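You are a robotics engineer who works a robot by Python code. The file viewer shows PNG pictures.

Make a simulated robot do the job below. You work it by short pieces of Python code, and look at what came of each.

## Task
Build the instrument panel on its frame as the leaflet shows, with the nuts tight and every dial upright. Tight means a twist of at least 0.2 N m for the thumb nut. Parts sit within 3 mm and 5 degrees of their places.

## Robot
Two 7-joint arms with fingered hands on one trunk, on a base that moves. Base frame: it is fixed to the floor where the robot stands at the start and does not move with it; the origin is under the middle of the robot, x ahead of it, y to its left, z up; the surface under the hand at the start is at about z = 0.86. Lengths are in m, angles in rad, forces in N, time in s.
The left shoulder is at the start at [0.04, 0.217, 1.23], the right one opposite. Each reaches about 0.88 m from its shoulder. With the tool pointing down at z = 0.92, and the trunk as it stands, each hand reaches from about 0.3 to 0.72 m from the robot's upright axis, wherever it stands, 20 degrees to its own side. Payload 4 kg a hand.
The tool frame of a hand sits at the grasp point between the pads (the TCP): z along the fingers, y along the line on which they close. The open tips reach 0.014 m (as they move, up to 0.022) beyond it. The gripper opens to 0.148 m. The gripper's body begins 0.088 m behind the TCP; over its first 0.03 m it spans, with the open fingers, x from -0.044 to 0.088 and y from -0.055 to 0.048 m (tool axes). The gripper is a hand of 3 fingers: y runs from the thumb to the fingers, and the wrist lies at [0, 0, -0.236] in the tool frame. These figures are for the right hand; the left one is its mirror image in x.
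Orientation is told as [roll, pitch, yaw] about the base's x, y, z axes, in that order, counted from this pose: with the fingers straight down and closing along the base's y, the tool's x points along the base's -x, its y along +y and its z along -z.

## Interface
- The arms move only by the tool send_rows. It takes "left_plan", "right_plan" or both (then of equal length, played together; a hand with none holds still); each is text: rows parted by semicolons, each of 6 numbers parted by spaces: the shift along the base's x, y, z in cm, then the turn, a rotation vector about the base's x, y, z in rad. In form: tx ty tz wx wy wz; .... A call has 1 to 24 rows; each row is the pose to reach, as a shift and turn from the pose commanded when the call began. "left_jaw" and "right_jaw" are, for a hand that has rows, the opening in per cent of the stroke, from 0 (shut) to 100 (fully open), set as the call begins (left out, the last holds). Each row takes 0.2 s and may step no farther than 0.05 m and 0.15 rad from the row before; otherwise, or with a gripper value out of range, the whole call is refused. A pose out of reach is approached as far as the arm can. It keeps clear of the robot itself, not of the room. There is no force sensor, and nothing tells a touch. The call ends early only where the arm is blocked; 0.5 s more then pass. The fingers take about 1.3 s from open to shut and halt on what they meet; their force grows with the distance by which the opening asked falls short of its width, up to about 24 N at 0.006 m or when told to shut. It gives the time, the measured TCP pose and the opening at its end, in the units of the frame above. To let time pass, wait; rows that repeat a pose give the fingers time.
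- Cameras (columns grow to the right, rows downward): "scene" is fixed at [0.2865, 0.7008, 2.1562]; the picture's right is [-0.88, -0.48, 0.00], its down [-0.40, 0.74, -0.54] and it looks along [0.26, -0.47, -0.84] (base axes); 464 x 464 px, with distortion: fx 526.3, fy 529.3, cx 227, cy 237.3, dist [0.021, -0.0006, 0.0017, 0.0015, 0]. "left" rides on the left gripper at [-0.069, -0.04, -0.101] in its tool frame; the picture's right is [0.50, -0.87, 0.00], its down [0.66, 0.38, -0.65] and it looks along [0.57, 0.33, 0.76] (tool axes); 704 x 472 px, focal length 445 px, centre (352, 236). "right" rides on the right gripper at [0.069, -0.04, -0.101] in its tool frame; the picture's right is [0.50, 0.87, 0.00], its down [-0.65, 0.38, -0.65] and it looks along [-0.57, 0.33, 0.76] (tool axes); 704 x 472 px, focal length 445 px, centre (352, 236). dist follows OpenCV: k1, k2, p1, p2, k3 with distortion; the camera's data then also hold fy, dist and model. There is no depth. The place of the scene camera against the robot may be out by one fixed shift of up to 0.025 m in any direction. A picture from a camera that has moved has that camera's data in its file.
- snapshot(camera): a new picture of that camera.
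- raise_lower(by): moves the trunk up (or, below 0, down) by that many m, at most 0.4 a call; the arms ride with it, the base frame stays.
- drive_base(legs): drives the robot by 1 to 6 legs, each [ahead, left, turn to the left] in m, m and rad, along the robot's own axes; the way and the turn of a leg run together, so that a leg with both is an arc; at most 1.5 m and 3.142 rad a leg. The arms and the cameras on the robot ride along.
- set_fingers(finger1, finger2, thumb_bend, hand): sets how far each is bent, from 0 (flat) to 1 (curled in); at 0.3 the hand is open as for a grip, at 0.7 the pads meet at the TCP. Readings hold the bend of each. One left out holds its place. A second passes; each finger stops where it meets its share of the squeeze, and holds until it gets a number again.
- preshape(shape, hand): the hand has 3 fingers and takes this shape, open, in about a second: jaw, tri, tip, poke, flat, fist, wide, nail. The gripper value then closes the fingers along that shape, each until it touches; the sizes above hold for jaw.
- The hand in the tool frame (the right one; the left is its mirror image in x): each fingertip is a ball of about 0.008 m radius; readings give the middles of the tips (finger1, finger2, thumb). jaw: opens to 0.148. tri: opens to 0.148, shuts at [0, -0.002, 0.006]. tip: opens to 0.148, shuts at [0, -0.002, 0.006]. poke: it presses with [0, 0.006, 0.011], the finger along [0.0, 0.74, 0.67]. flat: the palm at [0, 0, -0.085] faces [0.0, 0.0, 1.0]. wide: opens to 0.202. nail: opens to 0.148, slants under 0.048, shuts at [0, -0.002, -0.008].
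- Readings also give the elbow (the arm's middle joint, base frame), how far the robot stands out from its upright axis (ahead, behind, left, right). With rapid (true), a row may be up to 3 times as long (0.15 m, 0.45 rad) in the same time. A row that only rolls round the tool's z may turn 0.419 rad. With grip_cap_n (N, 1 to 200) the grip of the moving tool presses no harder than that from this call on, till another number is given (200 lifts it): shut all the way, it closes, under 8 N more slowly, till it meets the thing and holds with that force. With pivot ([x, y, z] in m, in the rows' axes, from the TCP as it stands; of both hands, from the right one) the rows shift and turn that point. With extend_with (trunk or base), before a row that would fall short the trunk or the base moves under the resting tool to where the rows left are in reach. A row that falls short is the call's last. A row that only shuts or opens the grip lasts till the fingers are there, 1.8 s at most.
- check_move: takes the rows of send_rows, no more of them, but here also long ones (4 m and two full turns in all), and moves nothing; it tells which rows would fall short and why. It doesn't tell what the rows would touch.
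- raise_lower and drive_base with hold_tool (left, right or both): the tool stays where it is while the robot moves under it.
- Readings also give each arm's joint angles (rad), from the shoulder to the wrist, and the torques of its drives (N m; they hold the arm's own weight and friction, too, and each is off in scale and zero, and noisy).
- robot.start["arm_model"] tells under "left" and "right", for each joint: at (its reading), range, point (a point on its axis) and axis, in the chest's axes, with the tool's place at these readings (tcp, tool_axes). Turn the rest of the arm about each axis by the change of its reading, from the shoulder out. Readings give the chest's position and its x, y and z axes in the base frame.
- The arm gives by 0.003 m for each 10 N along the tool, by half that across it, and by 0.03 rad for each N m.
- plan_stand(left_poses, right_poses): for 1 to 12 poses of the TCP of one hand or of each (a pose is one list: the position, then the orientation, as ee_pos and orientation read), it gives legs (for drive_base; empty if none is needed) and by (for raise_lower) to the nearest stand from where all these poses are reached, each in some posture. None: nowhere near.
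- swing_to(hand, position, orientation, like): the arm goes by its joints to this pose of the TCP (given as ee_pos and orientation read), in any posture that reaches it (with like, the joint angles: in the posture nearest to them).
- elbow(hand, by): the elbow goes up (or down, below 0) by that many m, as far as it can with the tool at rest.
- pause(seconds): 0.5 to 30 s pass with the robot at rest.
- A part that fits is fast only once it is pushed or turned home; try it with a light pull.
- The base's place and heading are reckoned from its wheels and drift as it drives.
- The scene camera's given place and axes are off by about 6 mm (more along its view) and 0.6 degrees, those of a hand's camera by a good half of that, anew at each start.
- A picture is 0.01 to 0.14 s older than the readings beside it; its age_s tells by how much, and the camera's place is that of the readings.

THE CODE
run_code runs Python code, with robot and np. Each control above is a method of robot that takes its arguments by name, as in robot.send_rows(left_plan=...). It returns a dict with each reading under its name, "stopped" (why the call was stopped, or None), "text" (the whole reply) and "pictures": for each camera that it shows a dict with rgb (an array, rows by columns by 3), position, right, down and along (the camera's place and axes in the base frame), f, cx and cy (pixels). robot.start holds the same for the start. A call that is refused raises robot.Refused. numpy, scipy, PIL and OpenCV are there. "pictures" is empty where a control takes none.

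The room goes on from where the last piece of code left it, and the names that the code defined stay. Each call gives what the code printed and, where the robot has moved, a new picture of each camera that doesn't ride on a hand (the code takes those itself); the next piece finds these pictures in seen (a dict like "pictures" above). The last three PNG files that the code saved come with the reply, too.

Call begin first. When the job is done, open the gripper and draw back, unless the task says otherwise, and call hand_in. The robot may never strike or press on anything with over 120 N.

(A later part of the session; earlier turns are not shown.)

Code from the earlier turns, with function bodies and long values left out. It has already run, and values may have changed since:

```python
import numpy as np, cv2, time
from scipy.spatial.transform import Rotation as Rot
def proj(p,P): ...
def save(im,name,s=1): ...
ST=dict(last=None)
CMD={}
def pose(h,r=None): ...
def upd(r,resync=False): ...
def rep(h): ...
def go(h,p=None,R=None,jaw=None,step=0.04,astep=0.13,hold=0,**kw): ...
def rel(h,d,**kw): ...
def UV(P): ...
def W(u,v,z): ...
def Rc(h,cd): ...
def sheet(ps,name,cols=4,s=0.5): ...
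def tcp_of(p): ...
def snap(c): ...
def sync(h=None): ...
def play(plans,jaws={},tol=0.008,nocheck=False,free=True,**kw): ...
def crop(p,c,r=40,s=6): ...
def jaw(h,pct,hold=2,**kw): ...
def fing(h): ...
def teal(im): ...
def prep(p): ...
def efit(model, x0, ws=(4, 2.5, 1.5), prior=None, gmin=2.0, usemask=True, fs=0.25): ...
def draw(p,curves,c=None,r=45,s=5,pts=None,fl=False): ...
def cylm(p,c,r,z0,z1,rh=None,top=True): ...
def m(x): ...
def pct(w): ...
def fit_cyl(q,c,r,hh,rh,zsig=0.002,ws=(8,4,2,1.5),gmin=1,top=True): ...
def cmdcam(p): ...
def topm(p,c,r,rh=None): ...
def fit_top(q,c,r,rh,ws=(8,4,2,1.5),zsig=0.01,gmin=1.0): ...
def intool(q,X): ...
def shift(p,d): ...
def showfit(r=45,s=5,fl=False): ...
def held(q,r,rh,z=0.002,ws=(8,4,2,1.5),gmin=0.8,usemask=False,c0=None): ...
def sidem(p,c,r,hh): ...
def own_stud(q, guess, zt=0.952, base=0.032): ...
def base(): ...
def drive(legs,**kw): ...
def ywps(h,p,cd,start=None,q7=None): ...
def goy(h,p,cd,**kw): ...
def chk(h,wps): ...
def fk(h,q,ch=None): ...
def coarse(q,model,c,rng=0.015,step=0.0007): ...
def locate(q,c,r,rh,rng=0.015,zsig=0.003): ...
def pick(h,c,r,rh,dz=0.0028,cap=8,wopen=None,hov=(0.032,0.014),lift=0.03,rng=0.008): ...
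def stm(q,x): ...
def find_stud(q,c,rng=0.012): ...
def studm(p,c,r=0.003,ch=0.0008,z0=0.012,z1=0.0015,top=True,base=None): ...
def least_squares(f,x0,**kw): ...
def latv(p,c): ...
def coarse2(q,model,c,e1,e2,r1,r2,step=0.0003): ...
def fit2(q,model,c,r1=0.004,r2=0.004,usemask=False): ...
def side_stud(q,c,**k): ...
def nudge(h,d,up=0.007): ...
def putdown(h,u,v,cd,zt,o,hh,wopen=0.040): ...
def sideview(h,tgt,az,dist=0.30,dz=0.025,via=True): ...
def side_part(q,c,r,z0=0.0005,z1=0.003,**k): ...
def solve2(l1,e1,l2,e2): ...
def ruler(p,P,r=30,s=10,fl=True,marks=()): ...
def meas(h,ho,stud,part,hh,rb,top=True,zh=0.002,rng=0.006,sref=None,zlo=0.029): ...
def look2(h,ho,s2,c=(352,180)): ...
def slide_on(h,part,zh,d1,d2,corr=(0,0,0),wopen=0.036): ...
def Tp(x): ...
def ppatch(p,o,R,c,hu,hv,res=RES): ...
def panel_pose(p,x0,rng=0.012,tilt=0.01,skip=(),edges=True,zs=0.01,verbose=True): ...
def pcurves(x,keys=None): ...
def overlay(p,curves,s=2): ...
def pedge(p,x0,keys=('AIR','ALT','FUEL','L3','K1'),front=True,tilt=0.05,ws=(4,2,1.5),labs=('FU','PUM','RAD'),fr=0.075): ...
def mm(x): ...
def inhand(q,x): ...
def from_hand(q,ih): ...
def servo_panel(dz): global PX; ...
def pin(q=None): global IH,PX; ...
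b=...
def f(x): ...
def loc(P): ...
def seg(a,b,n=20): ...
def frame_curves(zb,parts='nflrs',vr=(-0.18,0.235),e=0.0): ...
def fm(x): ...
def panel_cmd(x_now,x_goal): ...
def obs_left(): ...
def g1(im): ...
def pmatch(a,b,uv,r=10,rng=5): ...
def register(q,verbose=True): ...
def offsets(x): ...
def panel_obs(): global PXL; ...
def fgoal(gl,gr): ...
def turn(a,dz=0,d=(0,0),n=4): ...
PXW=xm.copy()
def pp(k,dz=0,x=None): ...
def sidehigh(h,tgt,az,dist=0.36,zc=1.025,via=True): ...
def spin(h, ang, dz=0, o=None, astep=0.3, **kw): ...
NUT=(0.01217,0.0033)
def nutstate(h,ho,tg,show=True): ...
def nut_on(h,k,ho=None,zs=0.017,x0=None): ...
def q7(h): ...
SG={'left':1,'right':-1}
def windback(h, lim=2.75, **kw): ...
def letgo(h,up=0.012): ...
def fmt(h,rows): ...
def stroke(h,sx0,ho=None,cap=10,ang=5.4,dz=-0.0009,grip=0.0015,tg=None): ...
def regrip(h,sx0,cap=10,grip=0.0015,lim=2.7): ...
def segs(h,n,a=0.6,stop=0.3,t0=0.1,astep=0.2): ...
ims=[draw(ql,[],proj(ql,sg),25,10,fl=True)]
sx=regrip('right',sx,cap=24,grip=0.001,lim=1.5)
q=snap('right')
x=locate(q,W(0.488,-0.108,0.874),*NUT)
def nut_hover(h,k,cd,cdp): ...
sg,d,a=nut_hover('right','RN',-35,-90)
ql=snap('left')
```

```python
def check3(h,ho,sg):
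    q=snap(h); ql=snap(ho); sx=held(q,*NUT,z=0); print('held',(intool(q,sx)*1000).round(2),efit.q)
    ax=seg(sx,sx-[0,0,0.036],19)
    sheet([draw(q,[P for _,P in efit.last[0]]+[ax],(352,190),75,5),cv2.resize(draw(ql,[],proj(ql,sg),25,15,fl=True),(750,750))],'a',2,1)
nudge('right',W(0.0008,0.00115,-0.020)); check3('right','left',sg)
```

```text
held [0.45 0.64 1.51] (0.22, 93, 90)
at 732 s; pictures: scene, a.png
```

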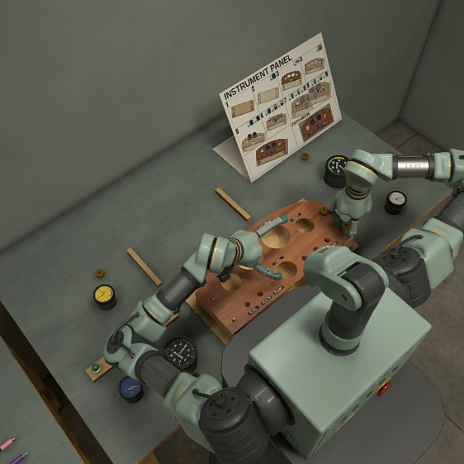

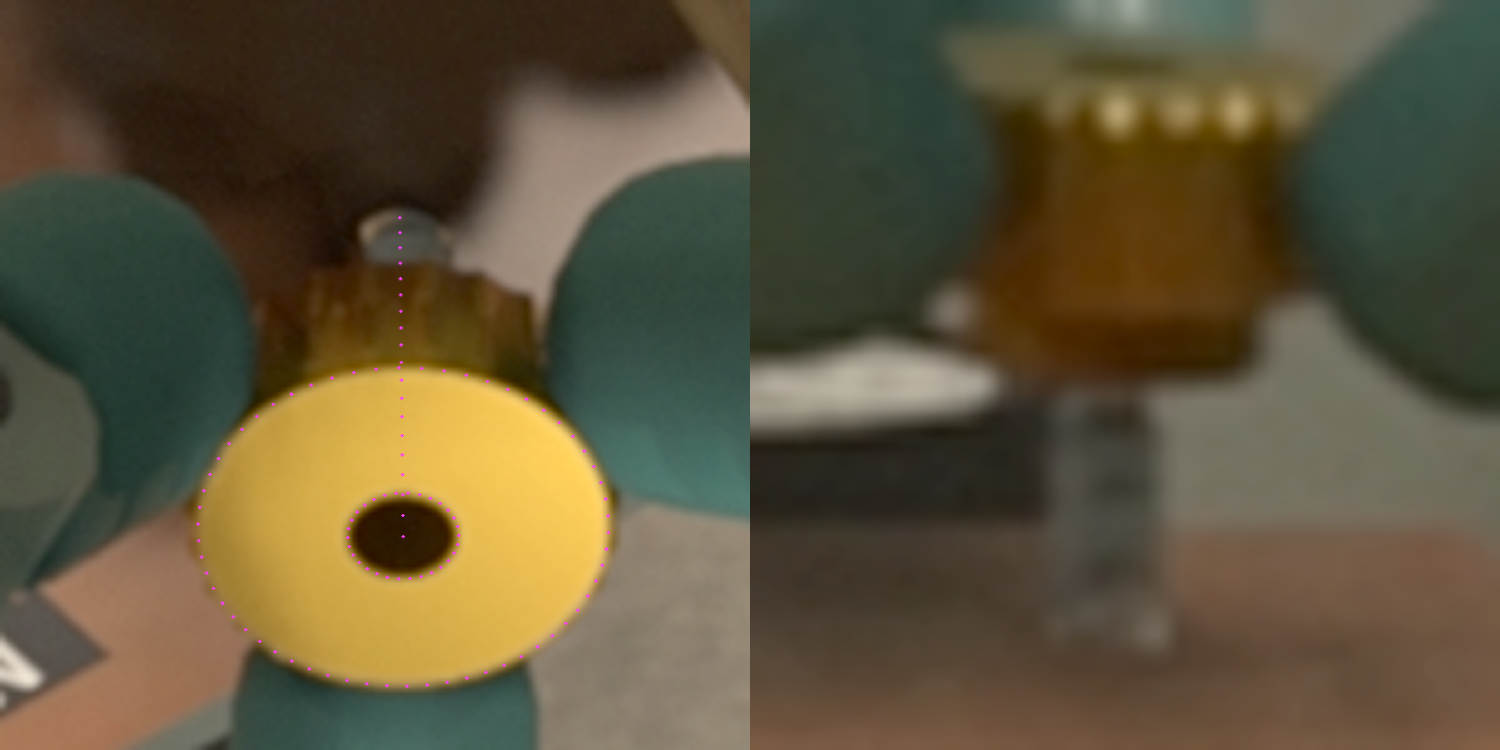

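```python
def nut_drop(h,d=0.008,corr=(0,0,0)):
    q=snap(h); o0=intool(q,held(q,*NUT,z=0))
    rel(h,np.array(corr)+[0,0,-d],step=0.0015,free=False)
    q=snap(h); sx=held(q,*NUT,z=0); o1=intool(q,sx); lag=tcp_of(q)[0][2]-CMD[h][0][2]; print('held',(o0*1000).round(1),(o1*1000).round(1),'lag',round(lag*1000,1),'z',sx[2].round(4))
    assert abs(o1[2]-o0[2])<0.0012 and lag<0.002,'blocked'
    jaw(h,pct(0.040),hold=3); rel(h,[0,0,0.010],step=0.004); return sx
def run_down(h,sx,ho,sg,n=4):
    ims=[]
    for i in range(n):
        sx,im=stroke(h,sx,ho,tg=sg); ims.append(im); letgo(h); sx[2]-=0.0009
    windback(h,2.7)
    if ho: ql=snap(ho); ims.append(draw(ql,[],proj(ql,sg),25,10,fl=True)); sheet(ims,'a',3,1)
    return sx
sx=nut_drop('right',corr=W(-0.0001,-0.0003,0))
sx=run_down('right',np.r_[sx[:2],0.9618],'left',sg)
```

```text
held [0.5 0.6 1.5] [0.5 0.5 1.2] lag -1.3 z 0.9629
nut [0.4235 0.0001 0.9599] w 0.0215 held [-0.4 -1.1  0.4] -> [-0.2  0.   0.5] z 0.9592 tq [6.08, 7.4, 7.73, -1.19, 0.01, -0.2, 0.01] [7.4, 10.79, 8.92, -1.76, -0.59, -0.4, 0.15] q7 2.709
nut [0.4225 0.0006 0.9578] w 0.0209 held [ 0.4 -0.3  0.6] -> [0.1 0.8 0.8] z 0.9587 tq [5.85, 10.44, 7.84, -1.14, 0.16, -0.17, 0.01] [5.6, 12.41, 7.25, -0.34, 0.71, 0.48, 0.1] q7 2.73
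nut [0.4238 0.0002 0.9575] w 0.0229 held [-0.1 -0.3  0.4] -> [-0.1  0.2  0.7] z 0.9579 tq [6.18, 11.64, 7.34, -0.5, 0.15, -0.15, 0.11] [6.2, 12.3, 7.47, -0.61, 0.4, 0.25, 0.13] q7 2.704
nut [0.4241 0.0006 0.9574] w 0.0219 held [ 0.7 -0.   0.6] -> [-0.1  0.7  0.6] z 0.9565 tq [5.85, 11.21, 7.41, -0.96, -0.07, -0.16, 0.13] [5.72, 13.81, 7.81, -0.91, 0.39, 0.4, 0.13] q7 2.719
at 792 s; pictures: scene, a.png
```

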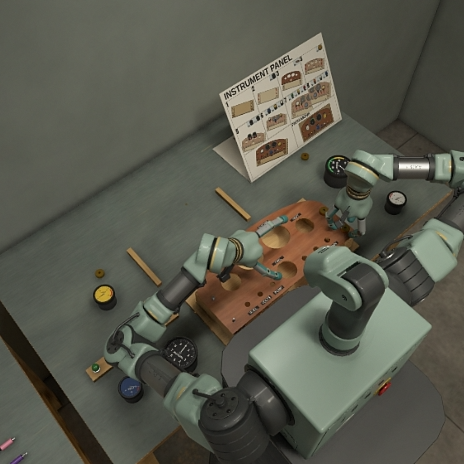

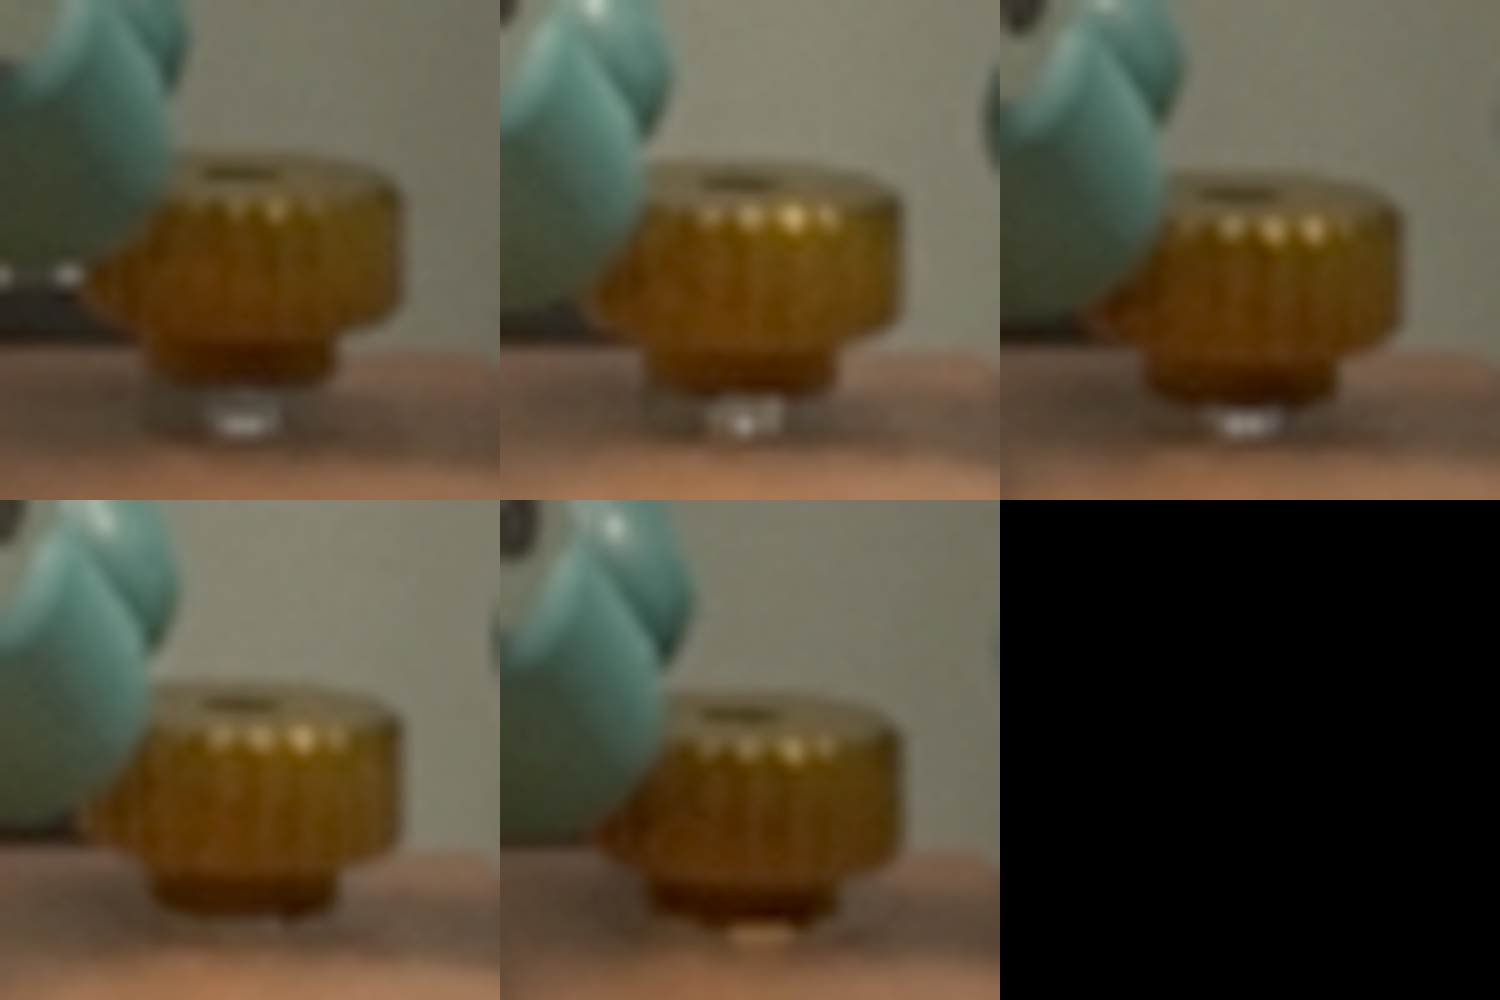

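```python
def tighten(h,sx,t0):
    sx=regrip(h,sx,cap=24,grip=0.001); sg_=1 if h=='right' else -1; log=[]; hi=0
    while SG[h]*q7(h)>-2.6:
        a=0.15 if log and log[-1][1]>0.12 else 0.3
        play({h:spin(h,-a,dz=-0.001*a/6.28,astep=0.1 if a>0.2 else 0.075)},free=False)
        t=sg_*(ST['last'][h+'_joint torques'][6]-t0); ea=Rot.from_matrix(pose(h)[1]@CMD[h][1].T).as_rotvec()[2]; log.append((round(q7(h),2),round(t,2),round(ea*1000)))
        hi+=t>0.33
        if hi>=3 or t>0.5: break
    print(log); fing(h); return sx
rep('right'); print(UV(ST['last']['right_elbow']))
sx=tighten('right',sx,0.13)
```

```text
right pos [0.3954, -0.1503, 0.9686] ori [-0.002, -0.002, -2.146] w 0.0402 q [0.45, 1.55, -0.61, 2.33, -2.25, 1.77, -2.69] t 792.3
[ 0.2053 -0.1725  1.2408]
nut [0.4237 0.0002 0.9557] w 0.0213 tq 0.03
Traceback (most recent call last):
  File "code113", line 12, in <module>
    sx=tighten('right',sx,0.13)
  File "code113", line 6, in tighten
    play({h:spin(h,-a,dz=-0.001*a/6.28,astep=0.1 if a>0.2 else 0.075)},free=False)
    ~~~~^^^^^^^^^^^^^^^^^^^^^^^^^^^^^^^^^^^^^^^^^^^^^^^^^^^^^^^^^^^^^^^^^^^^^^^^^^
  File "code25", line 26, in play
    raise Short('%s off %s %s %s'%(h,e.round(4),ea.round(3),[l for l in r['text'].split('\n') if not l.startswith(('left_','right_','chest'))]))
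Short: right off [ 0.0009 -0.0083  0.002 ] [-0.011 -0.004 -0.004] ['clock: 819.2', "right joints allow a turn about the tool's z of: [1.047, -5.411]", 'trunk travel left (down, up): [-0.422, 0.083]', 'robot x, y, heading: [0.2618, 0.3326, -0.351]', 'stands out: [0.452, 0.276, 0.324, 0.656]']
at 819 s; pictures: scene
```

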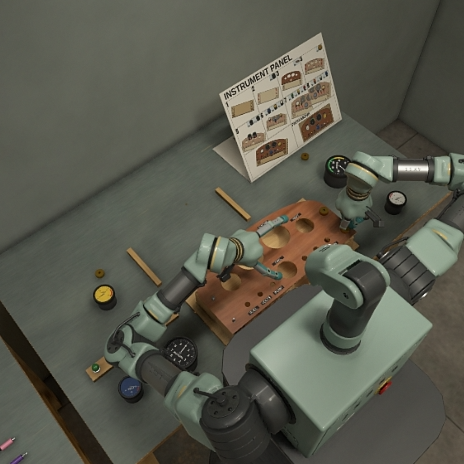

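```python
rep('right'); fing('right'); print(ST['last']['right_joint torques'])
q=snap('right'); sx2=held(q,*NUT,z=0.001); print(UV(sx2),intool(q,sx2)*1000,efit.q); a=showfit(75,4)[0]
jaw('right',pct(0.040),hold=3); rep('right'); print(ST['last']['right_joint torques'])
q=snap('right'); sx2=held(q,*NUT,z=0.001); print(UV(sx2),intool(q,sx2)*1000,efit.q); b=showfit(75,4)[0]
sheet([a,b],'a',2,1)
```

```text
right pos [0.3961, -0.1595, 0.9594] ori [-0.003, -0.011, -0.964] w 0.0053 q [0.2, 1.52, -0.38, 2.31, -2.29, 1.78, 2.4] t 819.2
right jaw w 0.0053 bend [0.78, 0.74, 0.67] tips [[-11.6, 4.1, -4.1], [-6.8, -10.4, 0.9], [0.3, -11.1, 5.1]] r [12.3 12.4 11.1]
[3.62, 7.17, 5.25, 3.73, 4.87, 0.01, 0.23]
[ 0.4275 -0.0053  0.9564] [-0.14343625  1.47878626  2.68988306] (0.73, 44, 90)
Traceback (most recent call last):
  File "code114", line 4, in <module>
    jaw('right',pct(0.040),hold=3); rep('right'); print(ST['last']['right_joint torques'])
    ~~~^^^^^^^^^^^^^^^^^^^^^^^^^^^
  File "code27", line 3, in jaw
    r=play({h:[CMD[h]]*hold},{h:pct},free=False,**kw); return r
  File "code25", line 26, in play
    raise Short('%s off %s %s %s'%(h,e.round(4),ea.round(3),[l for l in r['text'].split('\n') if not l.startswith(('left_','right_','chest'))]))
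Short: right off [ 0.0076 -0.0084  0.0008] [-0.014 -0.015 -0.011] ['clock: 821.3', "right joints allow a turn about the tool's z of: [1.047, -5.411]", 'trunk travel left (down, up): [-0.422, 0.083]', 'robot x, y, heading: [0.262, 0.3326, -0.349]', 'stands out: [0.454, 0.276, 0.323, 0.659]']
at 821 s; pictures: scene
```

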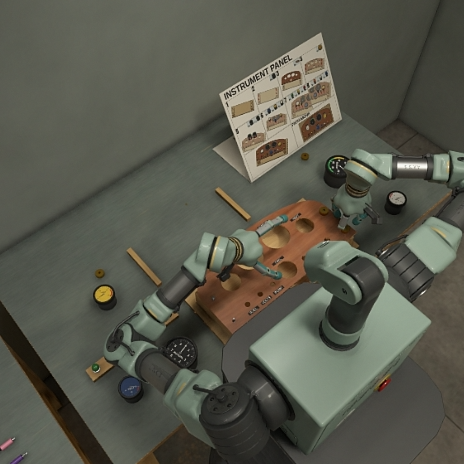

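```python
rep('right'); fing('right'); print(ST['last']['right_joint torques'])
q=snap('right'); ql=snap('left')
sheet([a,crop(q,(352,200),150,2),crop(ql,proj(ql,sg),75,4)[::-1,::-1]],'a',3,1)
```

```text
right pos [0.4037, -0.1679, 0.9602] ori [0.002, -0.031, -0.975] w 0.0376 q [0.21, 1.53, -0.37, 2.31, -2.31, 1.77, 2.4] t 821.3
right jaw w 0.0376 bend [0.74, 0.59, 0.59] tips [[1.9, 5.7, -4.2], [-23.2, 13.7, 6.0], [-0.4, -28.4, 5.5]] r [ 6.  26.9 28.4]
[-2.65, 3.91, -2.87, 9.85, 12.8, 4.76, -0.07]
at 821 s; pictures: a.png
```

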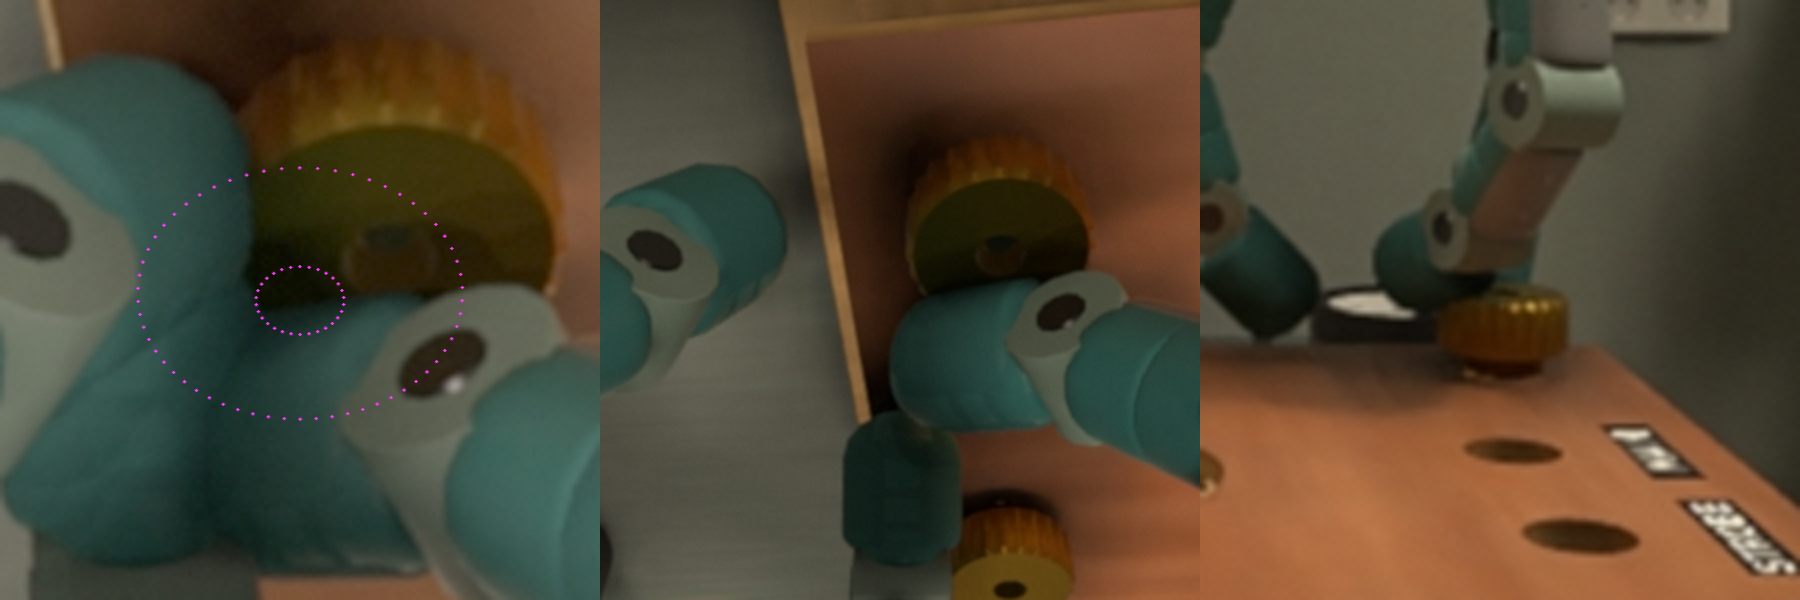

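```python
r=robot.send_rows(right_plan='0 0 0.3 0 0 0; 0 0 0.6 0 0 0; 0 0 1.0 0 0 0; 0 0 1.5 0 0 0; 0 0 2.2 0 0 0; 0 0 3 0 0 0',right_jaw=pct(0.012),grip_cap_n=5); upd(r); sync('right')
rep('right'); fing('right'); print(ST['last']['right_joint torques'])
jaw('right',pct(0.040),hold=3); fing('right'); base()
q=snap('right'); ql=snap('left')
sheet([crop(q,(352,200),150,2),crop(ql,proj(ql,sg),75,4)[::-1,::-1]],'a',2,1)
```

```text
right pos [0.3964, -0.1511, 0.9878] ori [-0.001, 0.001, -0.962] w 0.0126 q [0.25, 1.55, -0.34, 2.33, -2.23, 1.84, 2.37] t 823.3
right jaw w 0.0126 bend [0.67, 0.67, 0.67] tips [[12.2, 7.1, 5.7], [-12.2, 7.1, 5.1], [-0.3, -14.4, 6.6]] r [14.1 14.1 14.4]
[5.88, 13.73, 7.45, -1.64, 0.13, -0.1, 0.02]
right jaw w 0.0389 bend [0.59, 0.59, 0.59] tips [[24.2, 14.3, 6.7], [-23.8, 14.2, 6.6], [-0.3, -28.0, 6.7]] r [28.1 27.7 28. ]
base u,v,head [0.1254 0.4045] 0.9 trunk [-0.422, 0.083] [0.452, 0.276, 0.325, 0.653]
at 825 s; pictures: scene, a.png
```

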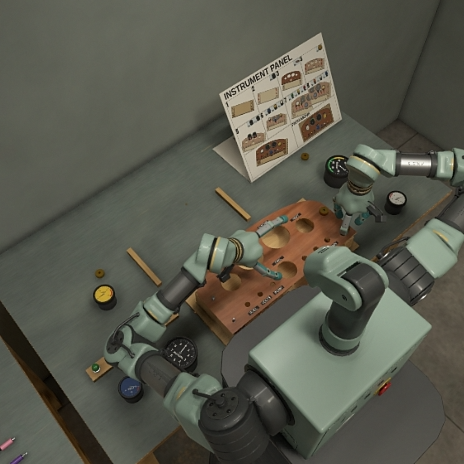

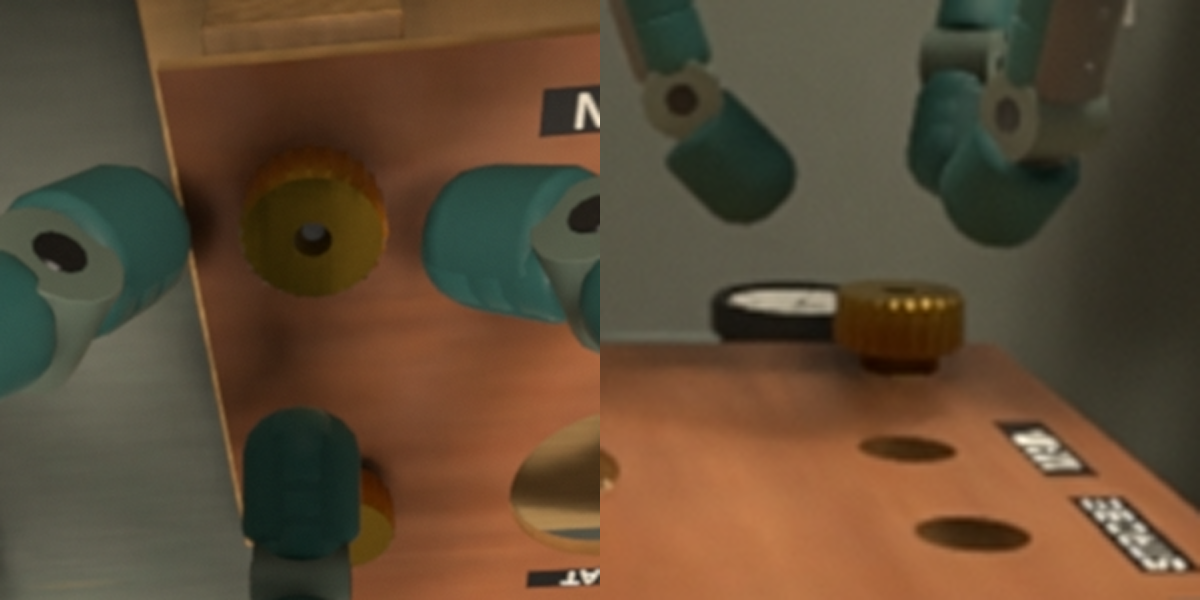

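```python
def tighten(h,sx0,t0,lim=1.5,nmax=8,a=0.12,grip=-0.0005,fast=0.0):
    if abs(SG[h]*q7(h)-lim)>0.3: play({h:spin(h,lim-SG[h]*q7(h),astep=0.4)})
    for k in range(2):
        q=snap(h); sx=locate(q,sx0,*NUT,rng=0.005,zsig=0.002); d=sx-tcp_of(q)[0]; assert np.hypot(*d[:2])<0.006 and coarse.s>0.08,(d,coarse.s)
        rel(h,[d[0],d[1],d[2]+(0.010 if k==0 else grip)],step=0.004)
    jaw(h,pct(0.014),hold=3,grip_cap_n=24); q=snap(h); o=intool(q,held(q,*NUT,z=grip)); w0=ST['last'][h+'_width']
    print('nut',UV(sx),'held',(o*1000).round(1),'w',w0,'tq',ST['last'][h+'_joint torques'])
    sg_=1 if h=='right' else -1; hi=0; n=0
    while n<nmax and SG[h]*q7(h)>-2.6:
        play({h:spin(h,-a,astep=0.06)},free=False)
        t=sg_*(ST['last'][h+'_joint torques'][6]-t0); ea=Rot.from_matrix(pose(h)[1]@CMD[h][1].T).as_rotvec()[2]; w=ST['last'][h+'_width']
        print((round(q7(h),2),round(t,2),round(ea*1000),w),end=' ')
        hi+=t>0.32; n+=1
        if hi>=3 or t>0.5 or w<w0-0.003: break
    print(); fing(h); q=snap(h); save(crop(q,(352,200),75,4),'a'); return sx
sx=tighten('right',np.r_[sx[:2],0.957],0.13)
```

```text
nut [0.4222 0.0023 0.9564] held [-5.7  4.5  7.4] w 0.0153 tq [7.39, 19.73, 8.58, -5.36, -4.57, 0.78, 0.1]
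(-1.32, 0.04, 8, 0.0116) 
right jaw w 0.0116 bend [0.71, 0.7, 0.67] tips [[11.0, -5.8, 2.3], [-11.5, -1.4, 2.3], [-0.1, -11.8, 5.5]] r [12.4 11.6 11.8]
at 832 s; pictures: scene, a.png
```

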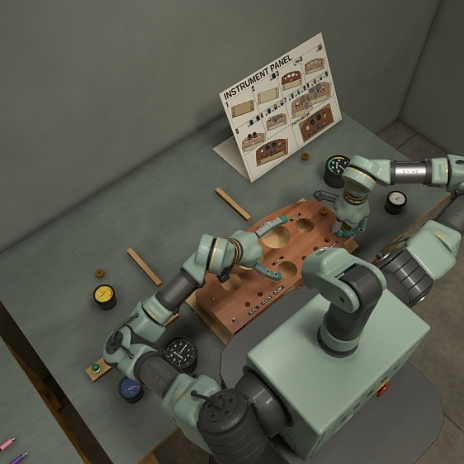

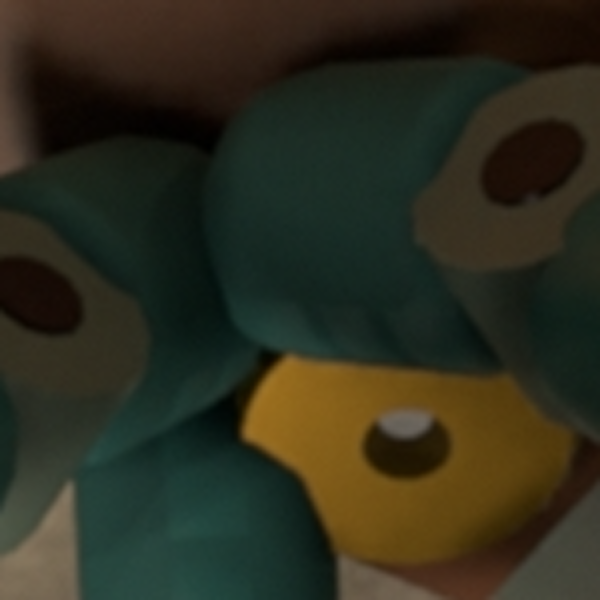

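```python
r=robot.send_rows(right_plan='0 0 0.3 0 0 0; 0 0 0.6 0 0 0; 0 0 1.0 0 0 0; 0 0 1.5 0 0 0; 0 0 2.2 0 0 0; 0 0 3 0 0 0',right_jaw=pct(0.010),grip_cap_n=5); upd(r); sync('right')
rep('right'); fing('right'); print(ST['last']['right_joint torques'])
jaw('right',pct(0.040),hold=3); fing('right')
q=snap('right'); x=locate(q,np.r_[sx[:2],0.957],*NUT,rng=0.005,zsig=0.002); print(UV(x),UV(x-tcp_of(q)[0])); save(q,'a',1.5)
print(ST['last']['text'])
```

```text
right pos [0.3961, -0.1489, 0.9859] ori [-0.004, 0.003, 2.786] w 0.0103 q [0.37, 1.55, -0.47, 2.34, -2.22, 1.82, -1.36] t 834.2
right jaw w 0.0103 bend [0.67, 0.67, 0.67] tips [[11.3, 5.6, 5.7], [-12.1, 6.0, 6.0], [-0.4, -13.1, 5.8]] r [12.6 13.5 13.1]
[5.86, 12.94, 7.67, -1.39, 0.12, -0.19, 0.04]
right jaw w 0.0397 bend [0.59, 0.59, 0.59] tips [[23.2, 13.9, 5.3], [-23.1, 14.3, 5.7], [-0.5, -28.6, 6.1]] r [27.  27.2 28.6]
[0.4232 0.0015 0.9576] [ 0.0005 -0.0006 -0.0282]
clock: 835.3
left_ee_pos: [0.5457, 0.0431, 1.0193]
left_orientation: [0.52, 0.713, 1.959]
left_width: 0.1469
left_shape: jaw
left_bend: [0.3, 0.3, 0.3]
left_fingertips: [[-0.0716, 0.0418, 0.0062], [0.0715, 0.0412, 0.0062], [0.0, -0.0821, 0.006]]
left_joint angles: [0.967, 0.178, -1.152, 2.042, -2.494, 1.426, 1.749]
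left_joint torques: [15.88, -2.58, 4.94, 3.05, -0.12, -0.4, 0.13]
left_elbow: [0.6732, 0.4536, 1.0577]
right_ee_pos: [0.3959, -0.1489, 0.9859]
right_orientation: [-0.004, 0.003, 2.786]
right_width: 0.0397
right_shape: jaw
right_bend: [0.59, 0.59, 0.59]
right_fingertips: [[0.0232, 0.0139, 0.0053], [-0.0231, 0.0143, 0.0057], [-0.0005, -0.0286, 0.0061]]
right_joint angles: [0.37, 1.553, -0.469, 2.339, -2.225, 1.82, -1.365]
right_joint torques: [6.29, 12.25, 7.29, -1.36, 0.0, -0.09, 0.03]
right_elbow: [0.127, -0.236, 1.2433]
right joints allow a turn about the tool's z of: [4.887, -1.571]
trunk travel left (down, up): [-0.422, 0.083]
robot x, y, heading: [0.262, 0.3327, -0.351]
stands out: [0.452, 0.276, 0.325, 0.653]
chest position: [0.2646, 0.3351, 1.2525]
chest axes: [[0.9382, -0.3461, -0.0033], [0.3461, 0.9382, 0.002], [0.0024, -0.003, 1.0]]
at 835 s; pictures: scene, a.png
```

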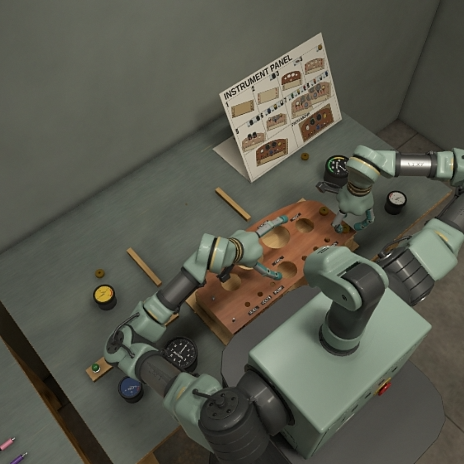

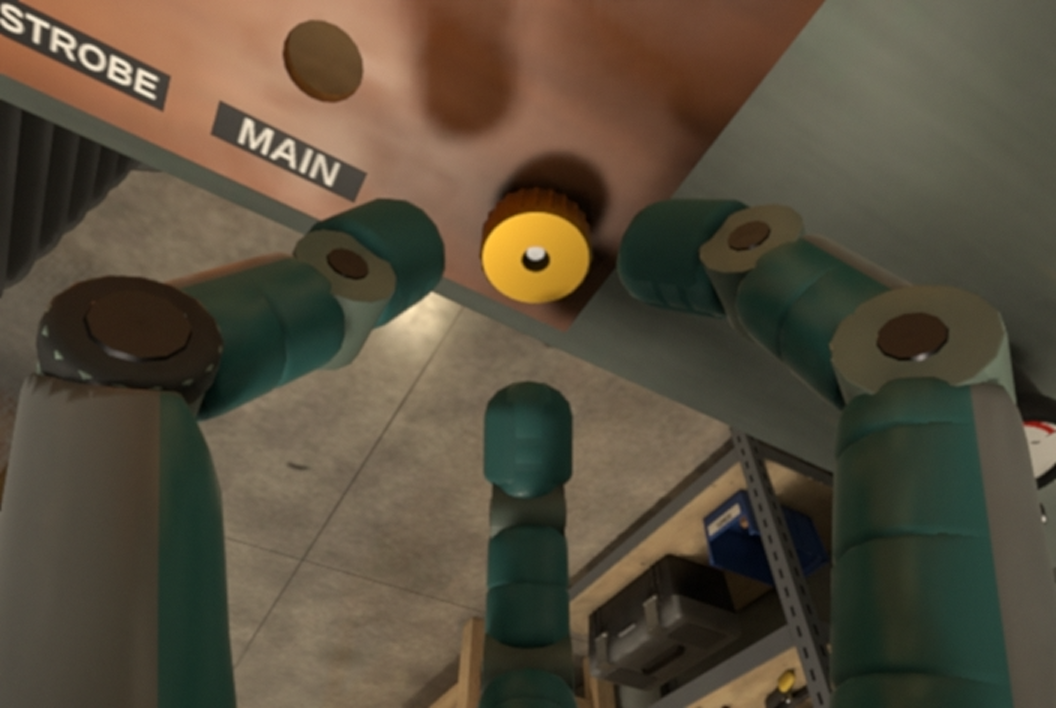

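```python
h='right'
rel(h,[0,0,0.02]); upd(robot.preshape(shape='tri',hand=h)); jaw(h,pct(0.040),hold=5)
for k in range(2):
    q=snap(h); sx=locate(q,np.r_[sx[:2],0.957],*NUT,rng=0.005,zsig=0.002); d=sx-tcp_of(q)[0]; rel(h,[d[0],d[1],d[2]+(0.010 if k==0 else 0.0005)],step=0.004)
q=snap(h); print('open',(intool(q,held(q,*NUT,z=0))*1000).round(1),ST['last'][h+'_joint torques']); ims=[]
for cap in (8,12,16):
    jaw(h,pct(0.012),hold=3,grip_cap_n=cap); q=snap(h); o=intool(q,held(q,*NUT,z=0)); print(cap,(o*1000).round(1),ST['last'][h+'_joint torques']); fing(h); ims+=showfit(75,4)
    if np.hypot(*o[:2])>0.002: break
sheet(ims,'a',3,1)
```

```text
open [-1.   0.6  1.2] [6.13, 12.91, 7.33, -1.12, 0.08, -0.23, 0.05]
8 [-0.5  0.2 -0.1] [6.19, 13.32, 8.09, -0.96, 0.06, -0.15, 0.05]
right tri w 0.0159 bend [0.66, 0.66, 0.66] tips [[14.7, 8.4, 6.6], [-14.6, 7.5, 6.3], [0.1, -14.3, 6.6]] r [16.9 16.4 14.3]
12 [-0.6  0.2 -0. ] [6.4, 12.98, 8.02, -0.64, -0.16, 0.06, 0.04]
right tri w 0.0158 bend [0.66, 0.66, 0.66] tips [[14.7, 8.4, 6.6], [-14.6, 7.5, 6.3], [0.1, -14.3, 6.6]] r [16.9 16.4 14.3]
16 [-0.4  0.1 -0.1] [6.93, 12.44, 7.84, -1.02, -0.16, 0.04, 0.01]
right tri w 0.0157 bend [0.66, 0.66, 0.66] tips [[13.9, 7.2, 5.3], [-14.6, 7.5, 6.3], [0.1, -14.3, 6.6]] r [15.7 16.4 14.3]
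at 846 s; pictures: scene, a.png
```

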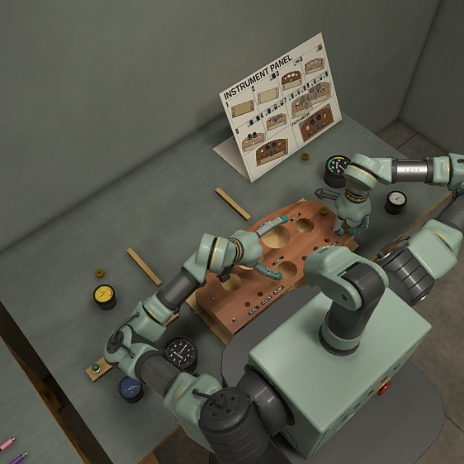

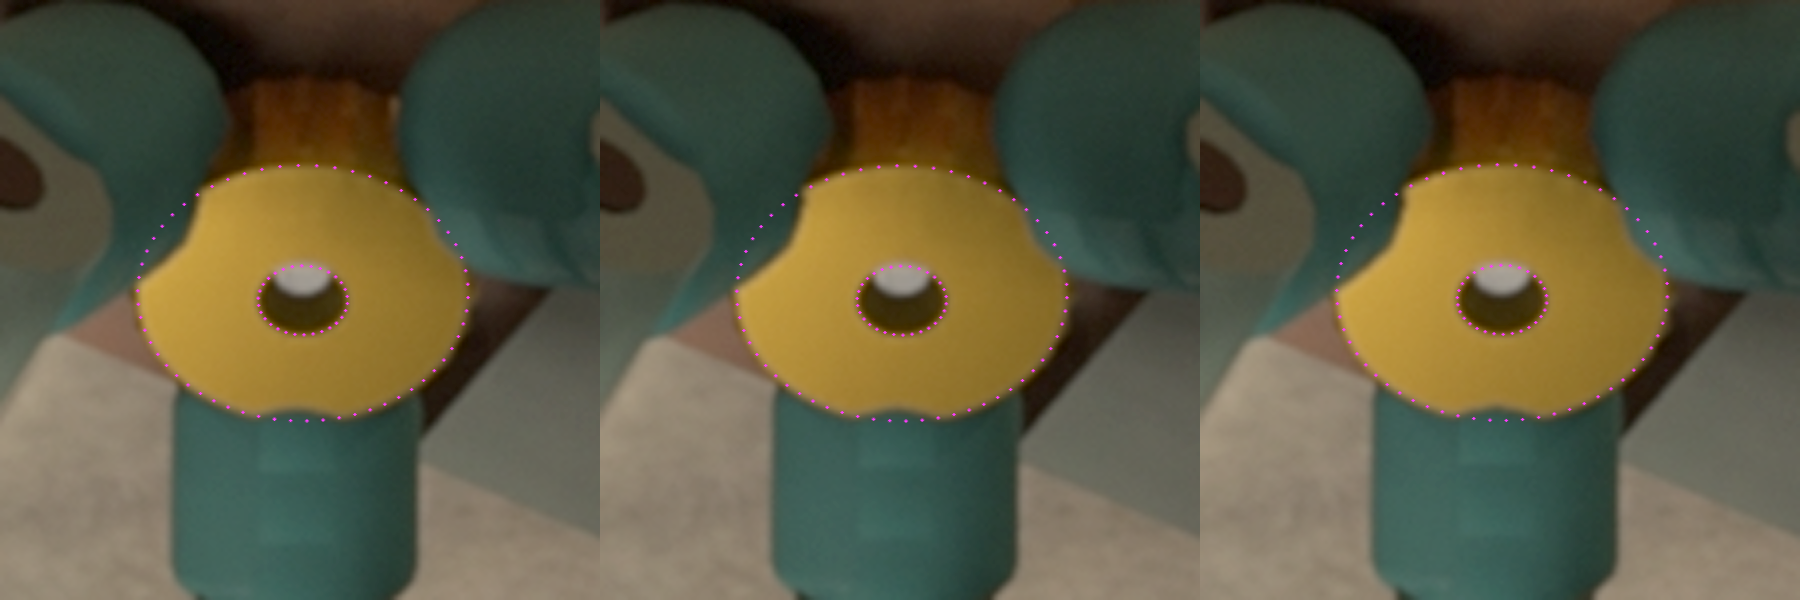

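```python
def twist(h,n,a=0.1,t0=0.13,stop=0.42):
    sg_=1 if h=='right' else -1; ims=[]; w0=ST['last'][h+'_width']
    for i in range(n):
        play({h:spin(h,-a,astep=0.05)},free=False)
        tq=ST['last'][h+'_joint torques']; t=sg_*(tq[6]-t0); ea=Rot.from_matrix(pose(h)[1]@CMD[h][1].T).as_rotvec()[2]; w=ST['last'][h+'_width']
        q=snap(h); o=intool(q,held(q,*NUT,z=0)); ims.append(crop(q,(352,205),70,3))
        print(round(q7(h),2),'twist',round(t,2),'lag',round(ea*1000),'w',w,'nut',(o*1000).round(1),tq[4:6],np.array(ST['last'][h+'_fingertips'])[:,:2].ravel()*1000)
        if t>stop or w<w0-0.003 or np.hypot(*o[:2])>0.0028: break
    sheet(ims,'a',3,1)
twist('right',6)
```

```text
-1.23 twist -0.02 lag -2 w 0.0158 nut [ 0.2  0.3 -0.4] [0.18, -0.26] [ 15.6   7.4 -13.    8.9  -0.2 -14.3]
-1.13 twist 0.05 lag 2 w 0.0159 nut [ 0.5  0.2 -0.6] [-0.27, -0.42] [ 15.1   6.1 -12.5  10.1  -0.2 -14.3]
-1.04 twist 0.24 lag 9 w 0.0157 nut [-0.3  0.3 -0.1] [-0.42, -0.38] [ 15.1   6.1 -12.5  10.1  -0.2 -14.3]
-0.93 twist 0.23 lag 5 w 0.0155 nut [-1.5  0.4 -0.1] [1.16, 0.46] [ 14.4   5.1 -14.2  10.3   0.1 -14.9]
-0.84 twist 0.38 lag 8 w 0.016 nut [-2.2 -0.  -0.3] [1.76, 0.47] [ 13.2   6.6 -14.2  10.3   0.1 -14.9]
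-0.74 twist 0.35 lag 10 w 0.016 nut [-2.6  0.2 -0.2] [1.48, 0.65] [ 13.2   6.6 -14.2  10.3  -0.4 -13.6]
at 852 s; pictures: scene, a.png
```

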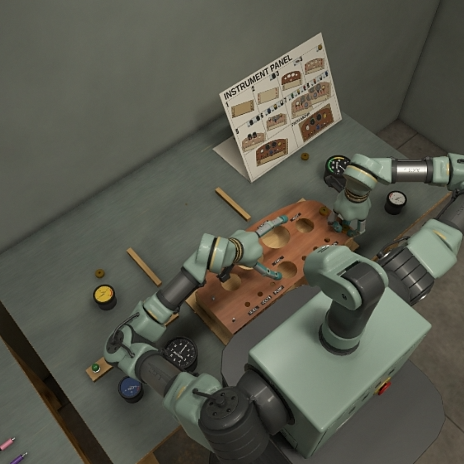

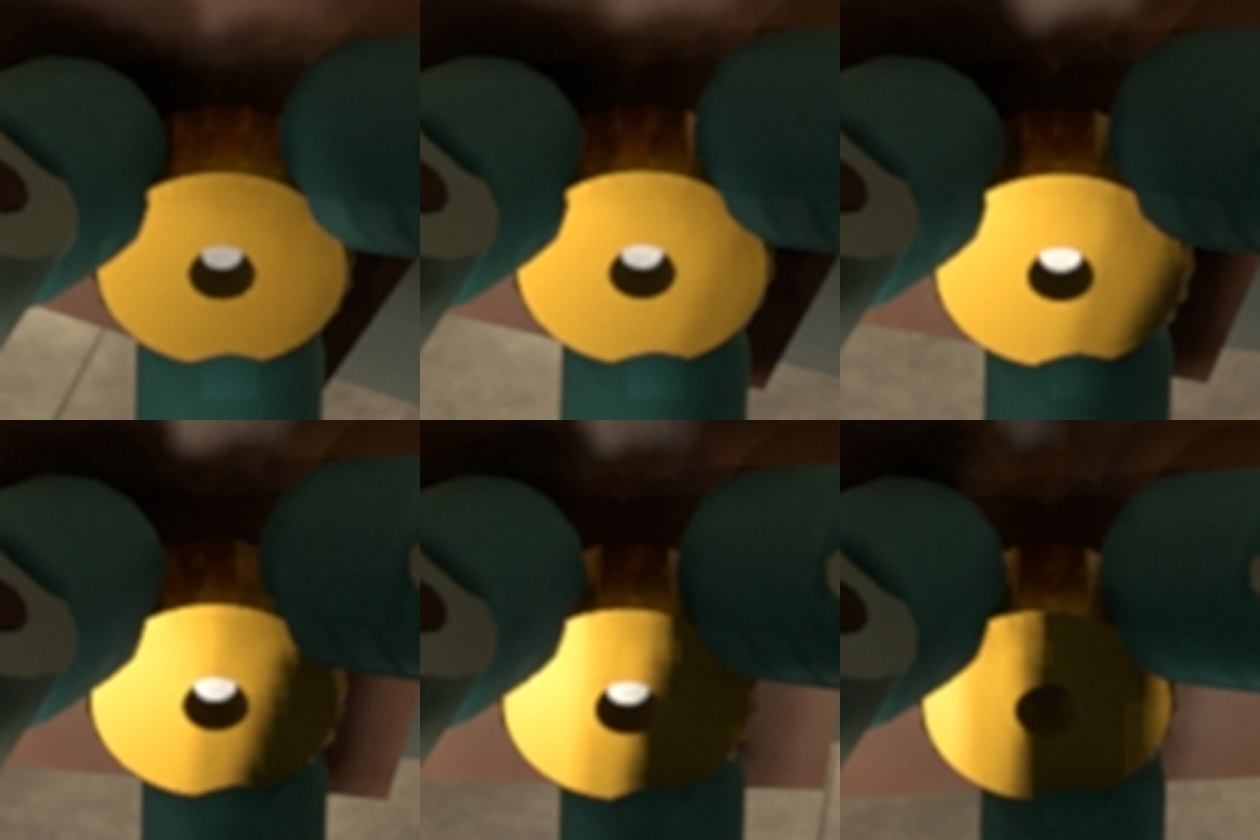

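```python
jaw('right',pct(0.040),hold=3); fing('right'); rel('right',[0,0,0.03],step=0.01); go('right',CMD['right'][0]*[1,1,0]+[0,0,1.04],step=0.02)
rel('left',[0,0,0.09]); go('left',W(0.52,0.50,1.12),Rc('left',70))
goy('right',W(0.56,-0.05,1.05),-90,step=0.025); rep('right'); print(UV(ST['last']['right_elbow']))
print(chk('right',[(W(0.726,-0.16,1.0),Rc('right',-180)),(W(0.726,-0.16,0.877),Rc('right',-180))]))
```

```text
right tri w 0.0412 bend [0.59, 0.59, 0.59] tips [[25.2, 14.3, 5.1], [-24.4, 14.1, 6.2], [-0.4, -27.5, 5.5]] r [29.  28.2 27.5]
right pos [0.5038, -0.2464, 1.0502] ori [0.01, -0.007, 0.677] w 0.0412 q [1.18, 1.25, -0.92, 1.76, -2.52, 2.36, 0.12] t 862.2
[ 0.3031 -0.1438  1.2108]
right hand would fall short: row 1, 2 (row 1: the arm is stretched; short by 0.015 m and 0.105 rad; no clear posture reaches the last pose from here; it does with the base 0.1 m ahead and 0.0 to the left; it does with the tool turned by [-0.401, -0.332, 0.0] rad about the base axes; with extend_with the robot looks for a place from which the rows are in reach)
at 862 s; pictures: scene
```

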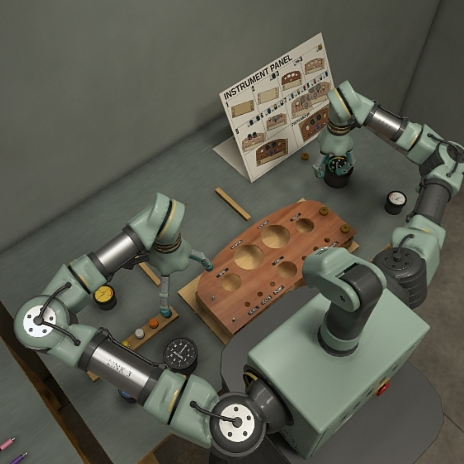

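```python
go('right',W(0.52,0.02,1.12),Rc('right',-60))
print(chk('left',[(W(0.76,0.59,1.0),Rc('left',60)),(W(0.789,0.589,0.92),Rc('left',60)),(W(0.789,0.589,0.875),Rc('left',60))]))
r=robot.raise_lower(by=-0.07); upd(r,True); base()
print(chk('left',[(W(0.76,0.59,1.0),Rc('left',60)),(W(0.789,0.589,0.92),Rc('left',60)),(W(0.789,0.589,0.875),Rc('left',60))]))
print(UV(pose('left')[0]),UV(pose('right')[0]))
```

```text
every row is in reach
base u,v,head [0.1254 0.4045] 0.9 trunk [-0.348, 0.158] [0.49, 0.276, 0.426, 0.629]
every row is in reach
[0.5207 0.4983 1.0479] [0.5201 0.018  1.0498]
at 865 s; pictures: scene
```

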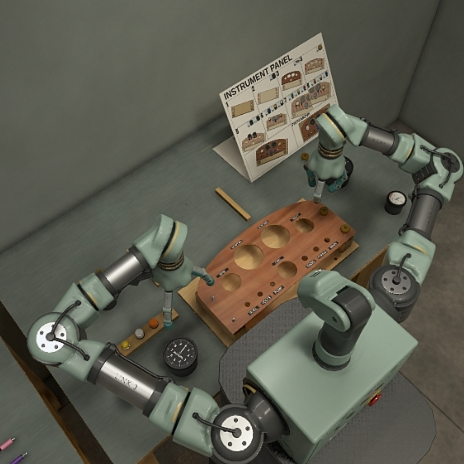

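```python
upd(robot.preshape(shape='tri',hand='left'))
goy('left',W(0.76,0.59,1.0),30,jaw=pct(0.042),step=0.03); go('left',W(0.789,0.589,0.935),step=0.015); rep('left')
q=snap('left'); x=locate(q,W(0.789,0.589,0.875),*NUT); print(UV(x),coarse.s)
o=pick('left',[x[0],x[1],0.875],*NUT,dz=0.002,cap=7)
```

```text
left pos [0.9482, 0.2683, 0.9343] ori [0.003, -0.005, 0.682] w 0.0419 q [1.62, 0.22, -1.77, 0.69, -1.96, 1.79, -0.64] t 870.6
[0.7875 0.5888 0.876 ] 0.224
obj [0.7885 0.5889 0.8762] rel [  0.2  -1.  -31.7] (0.12, 93, 90) 0.228
obj [0.7883 0.5888 0.8763] rel [ -1.   -0.2 -13.7] (0.13, 93, 90) 0.24
left tri w 0.0218 bend [0.64, 0.64, 0.64] tips [[-16.2, 9.6, 5.7], [16.7, 9.7, 5.4], [0.0, -17.8, 5.8]] r [18.8 19.3 17.8]
held [-0.17  0.08 -0.69] (0.25, 93, 90)
left tri w 0.0216 bend [0.64, 0.64, 0.64] tips [[-15.9, 9.9, 5.7], [15.7, 9.5, 4.8], [0.0, -17.8, 5.8]] r [18.7 18.4 17.8]
at 877 s; pictures: scene, a.png
```

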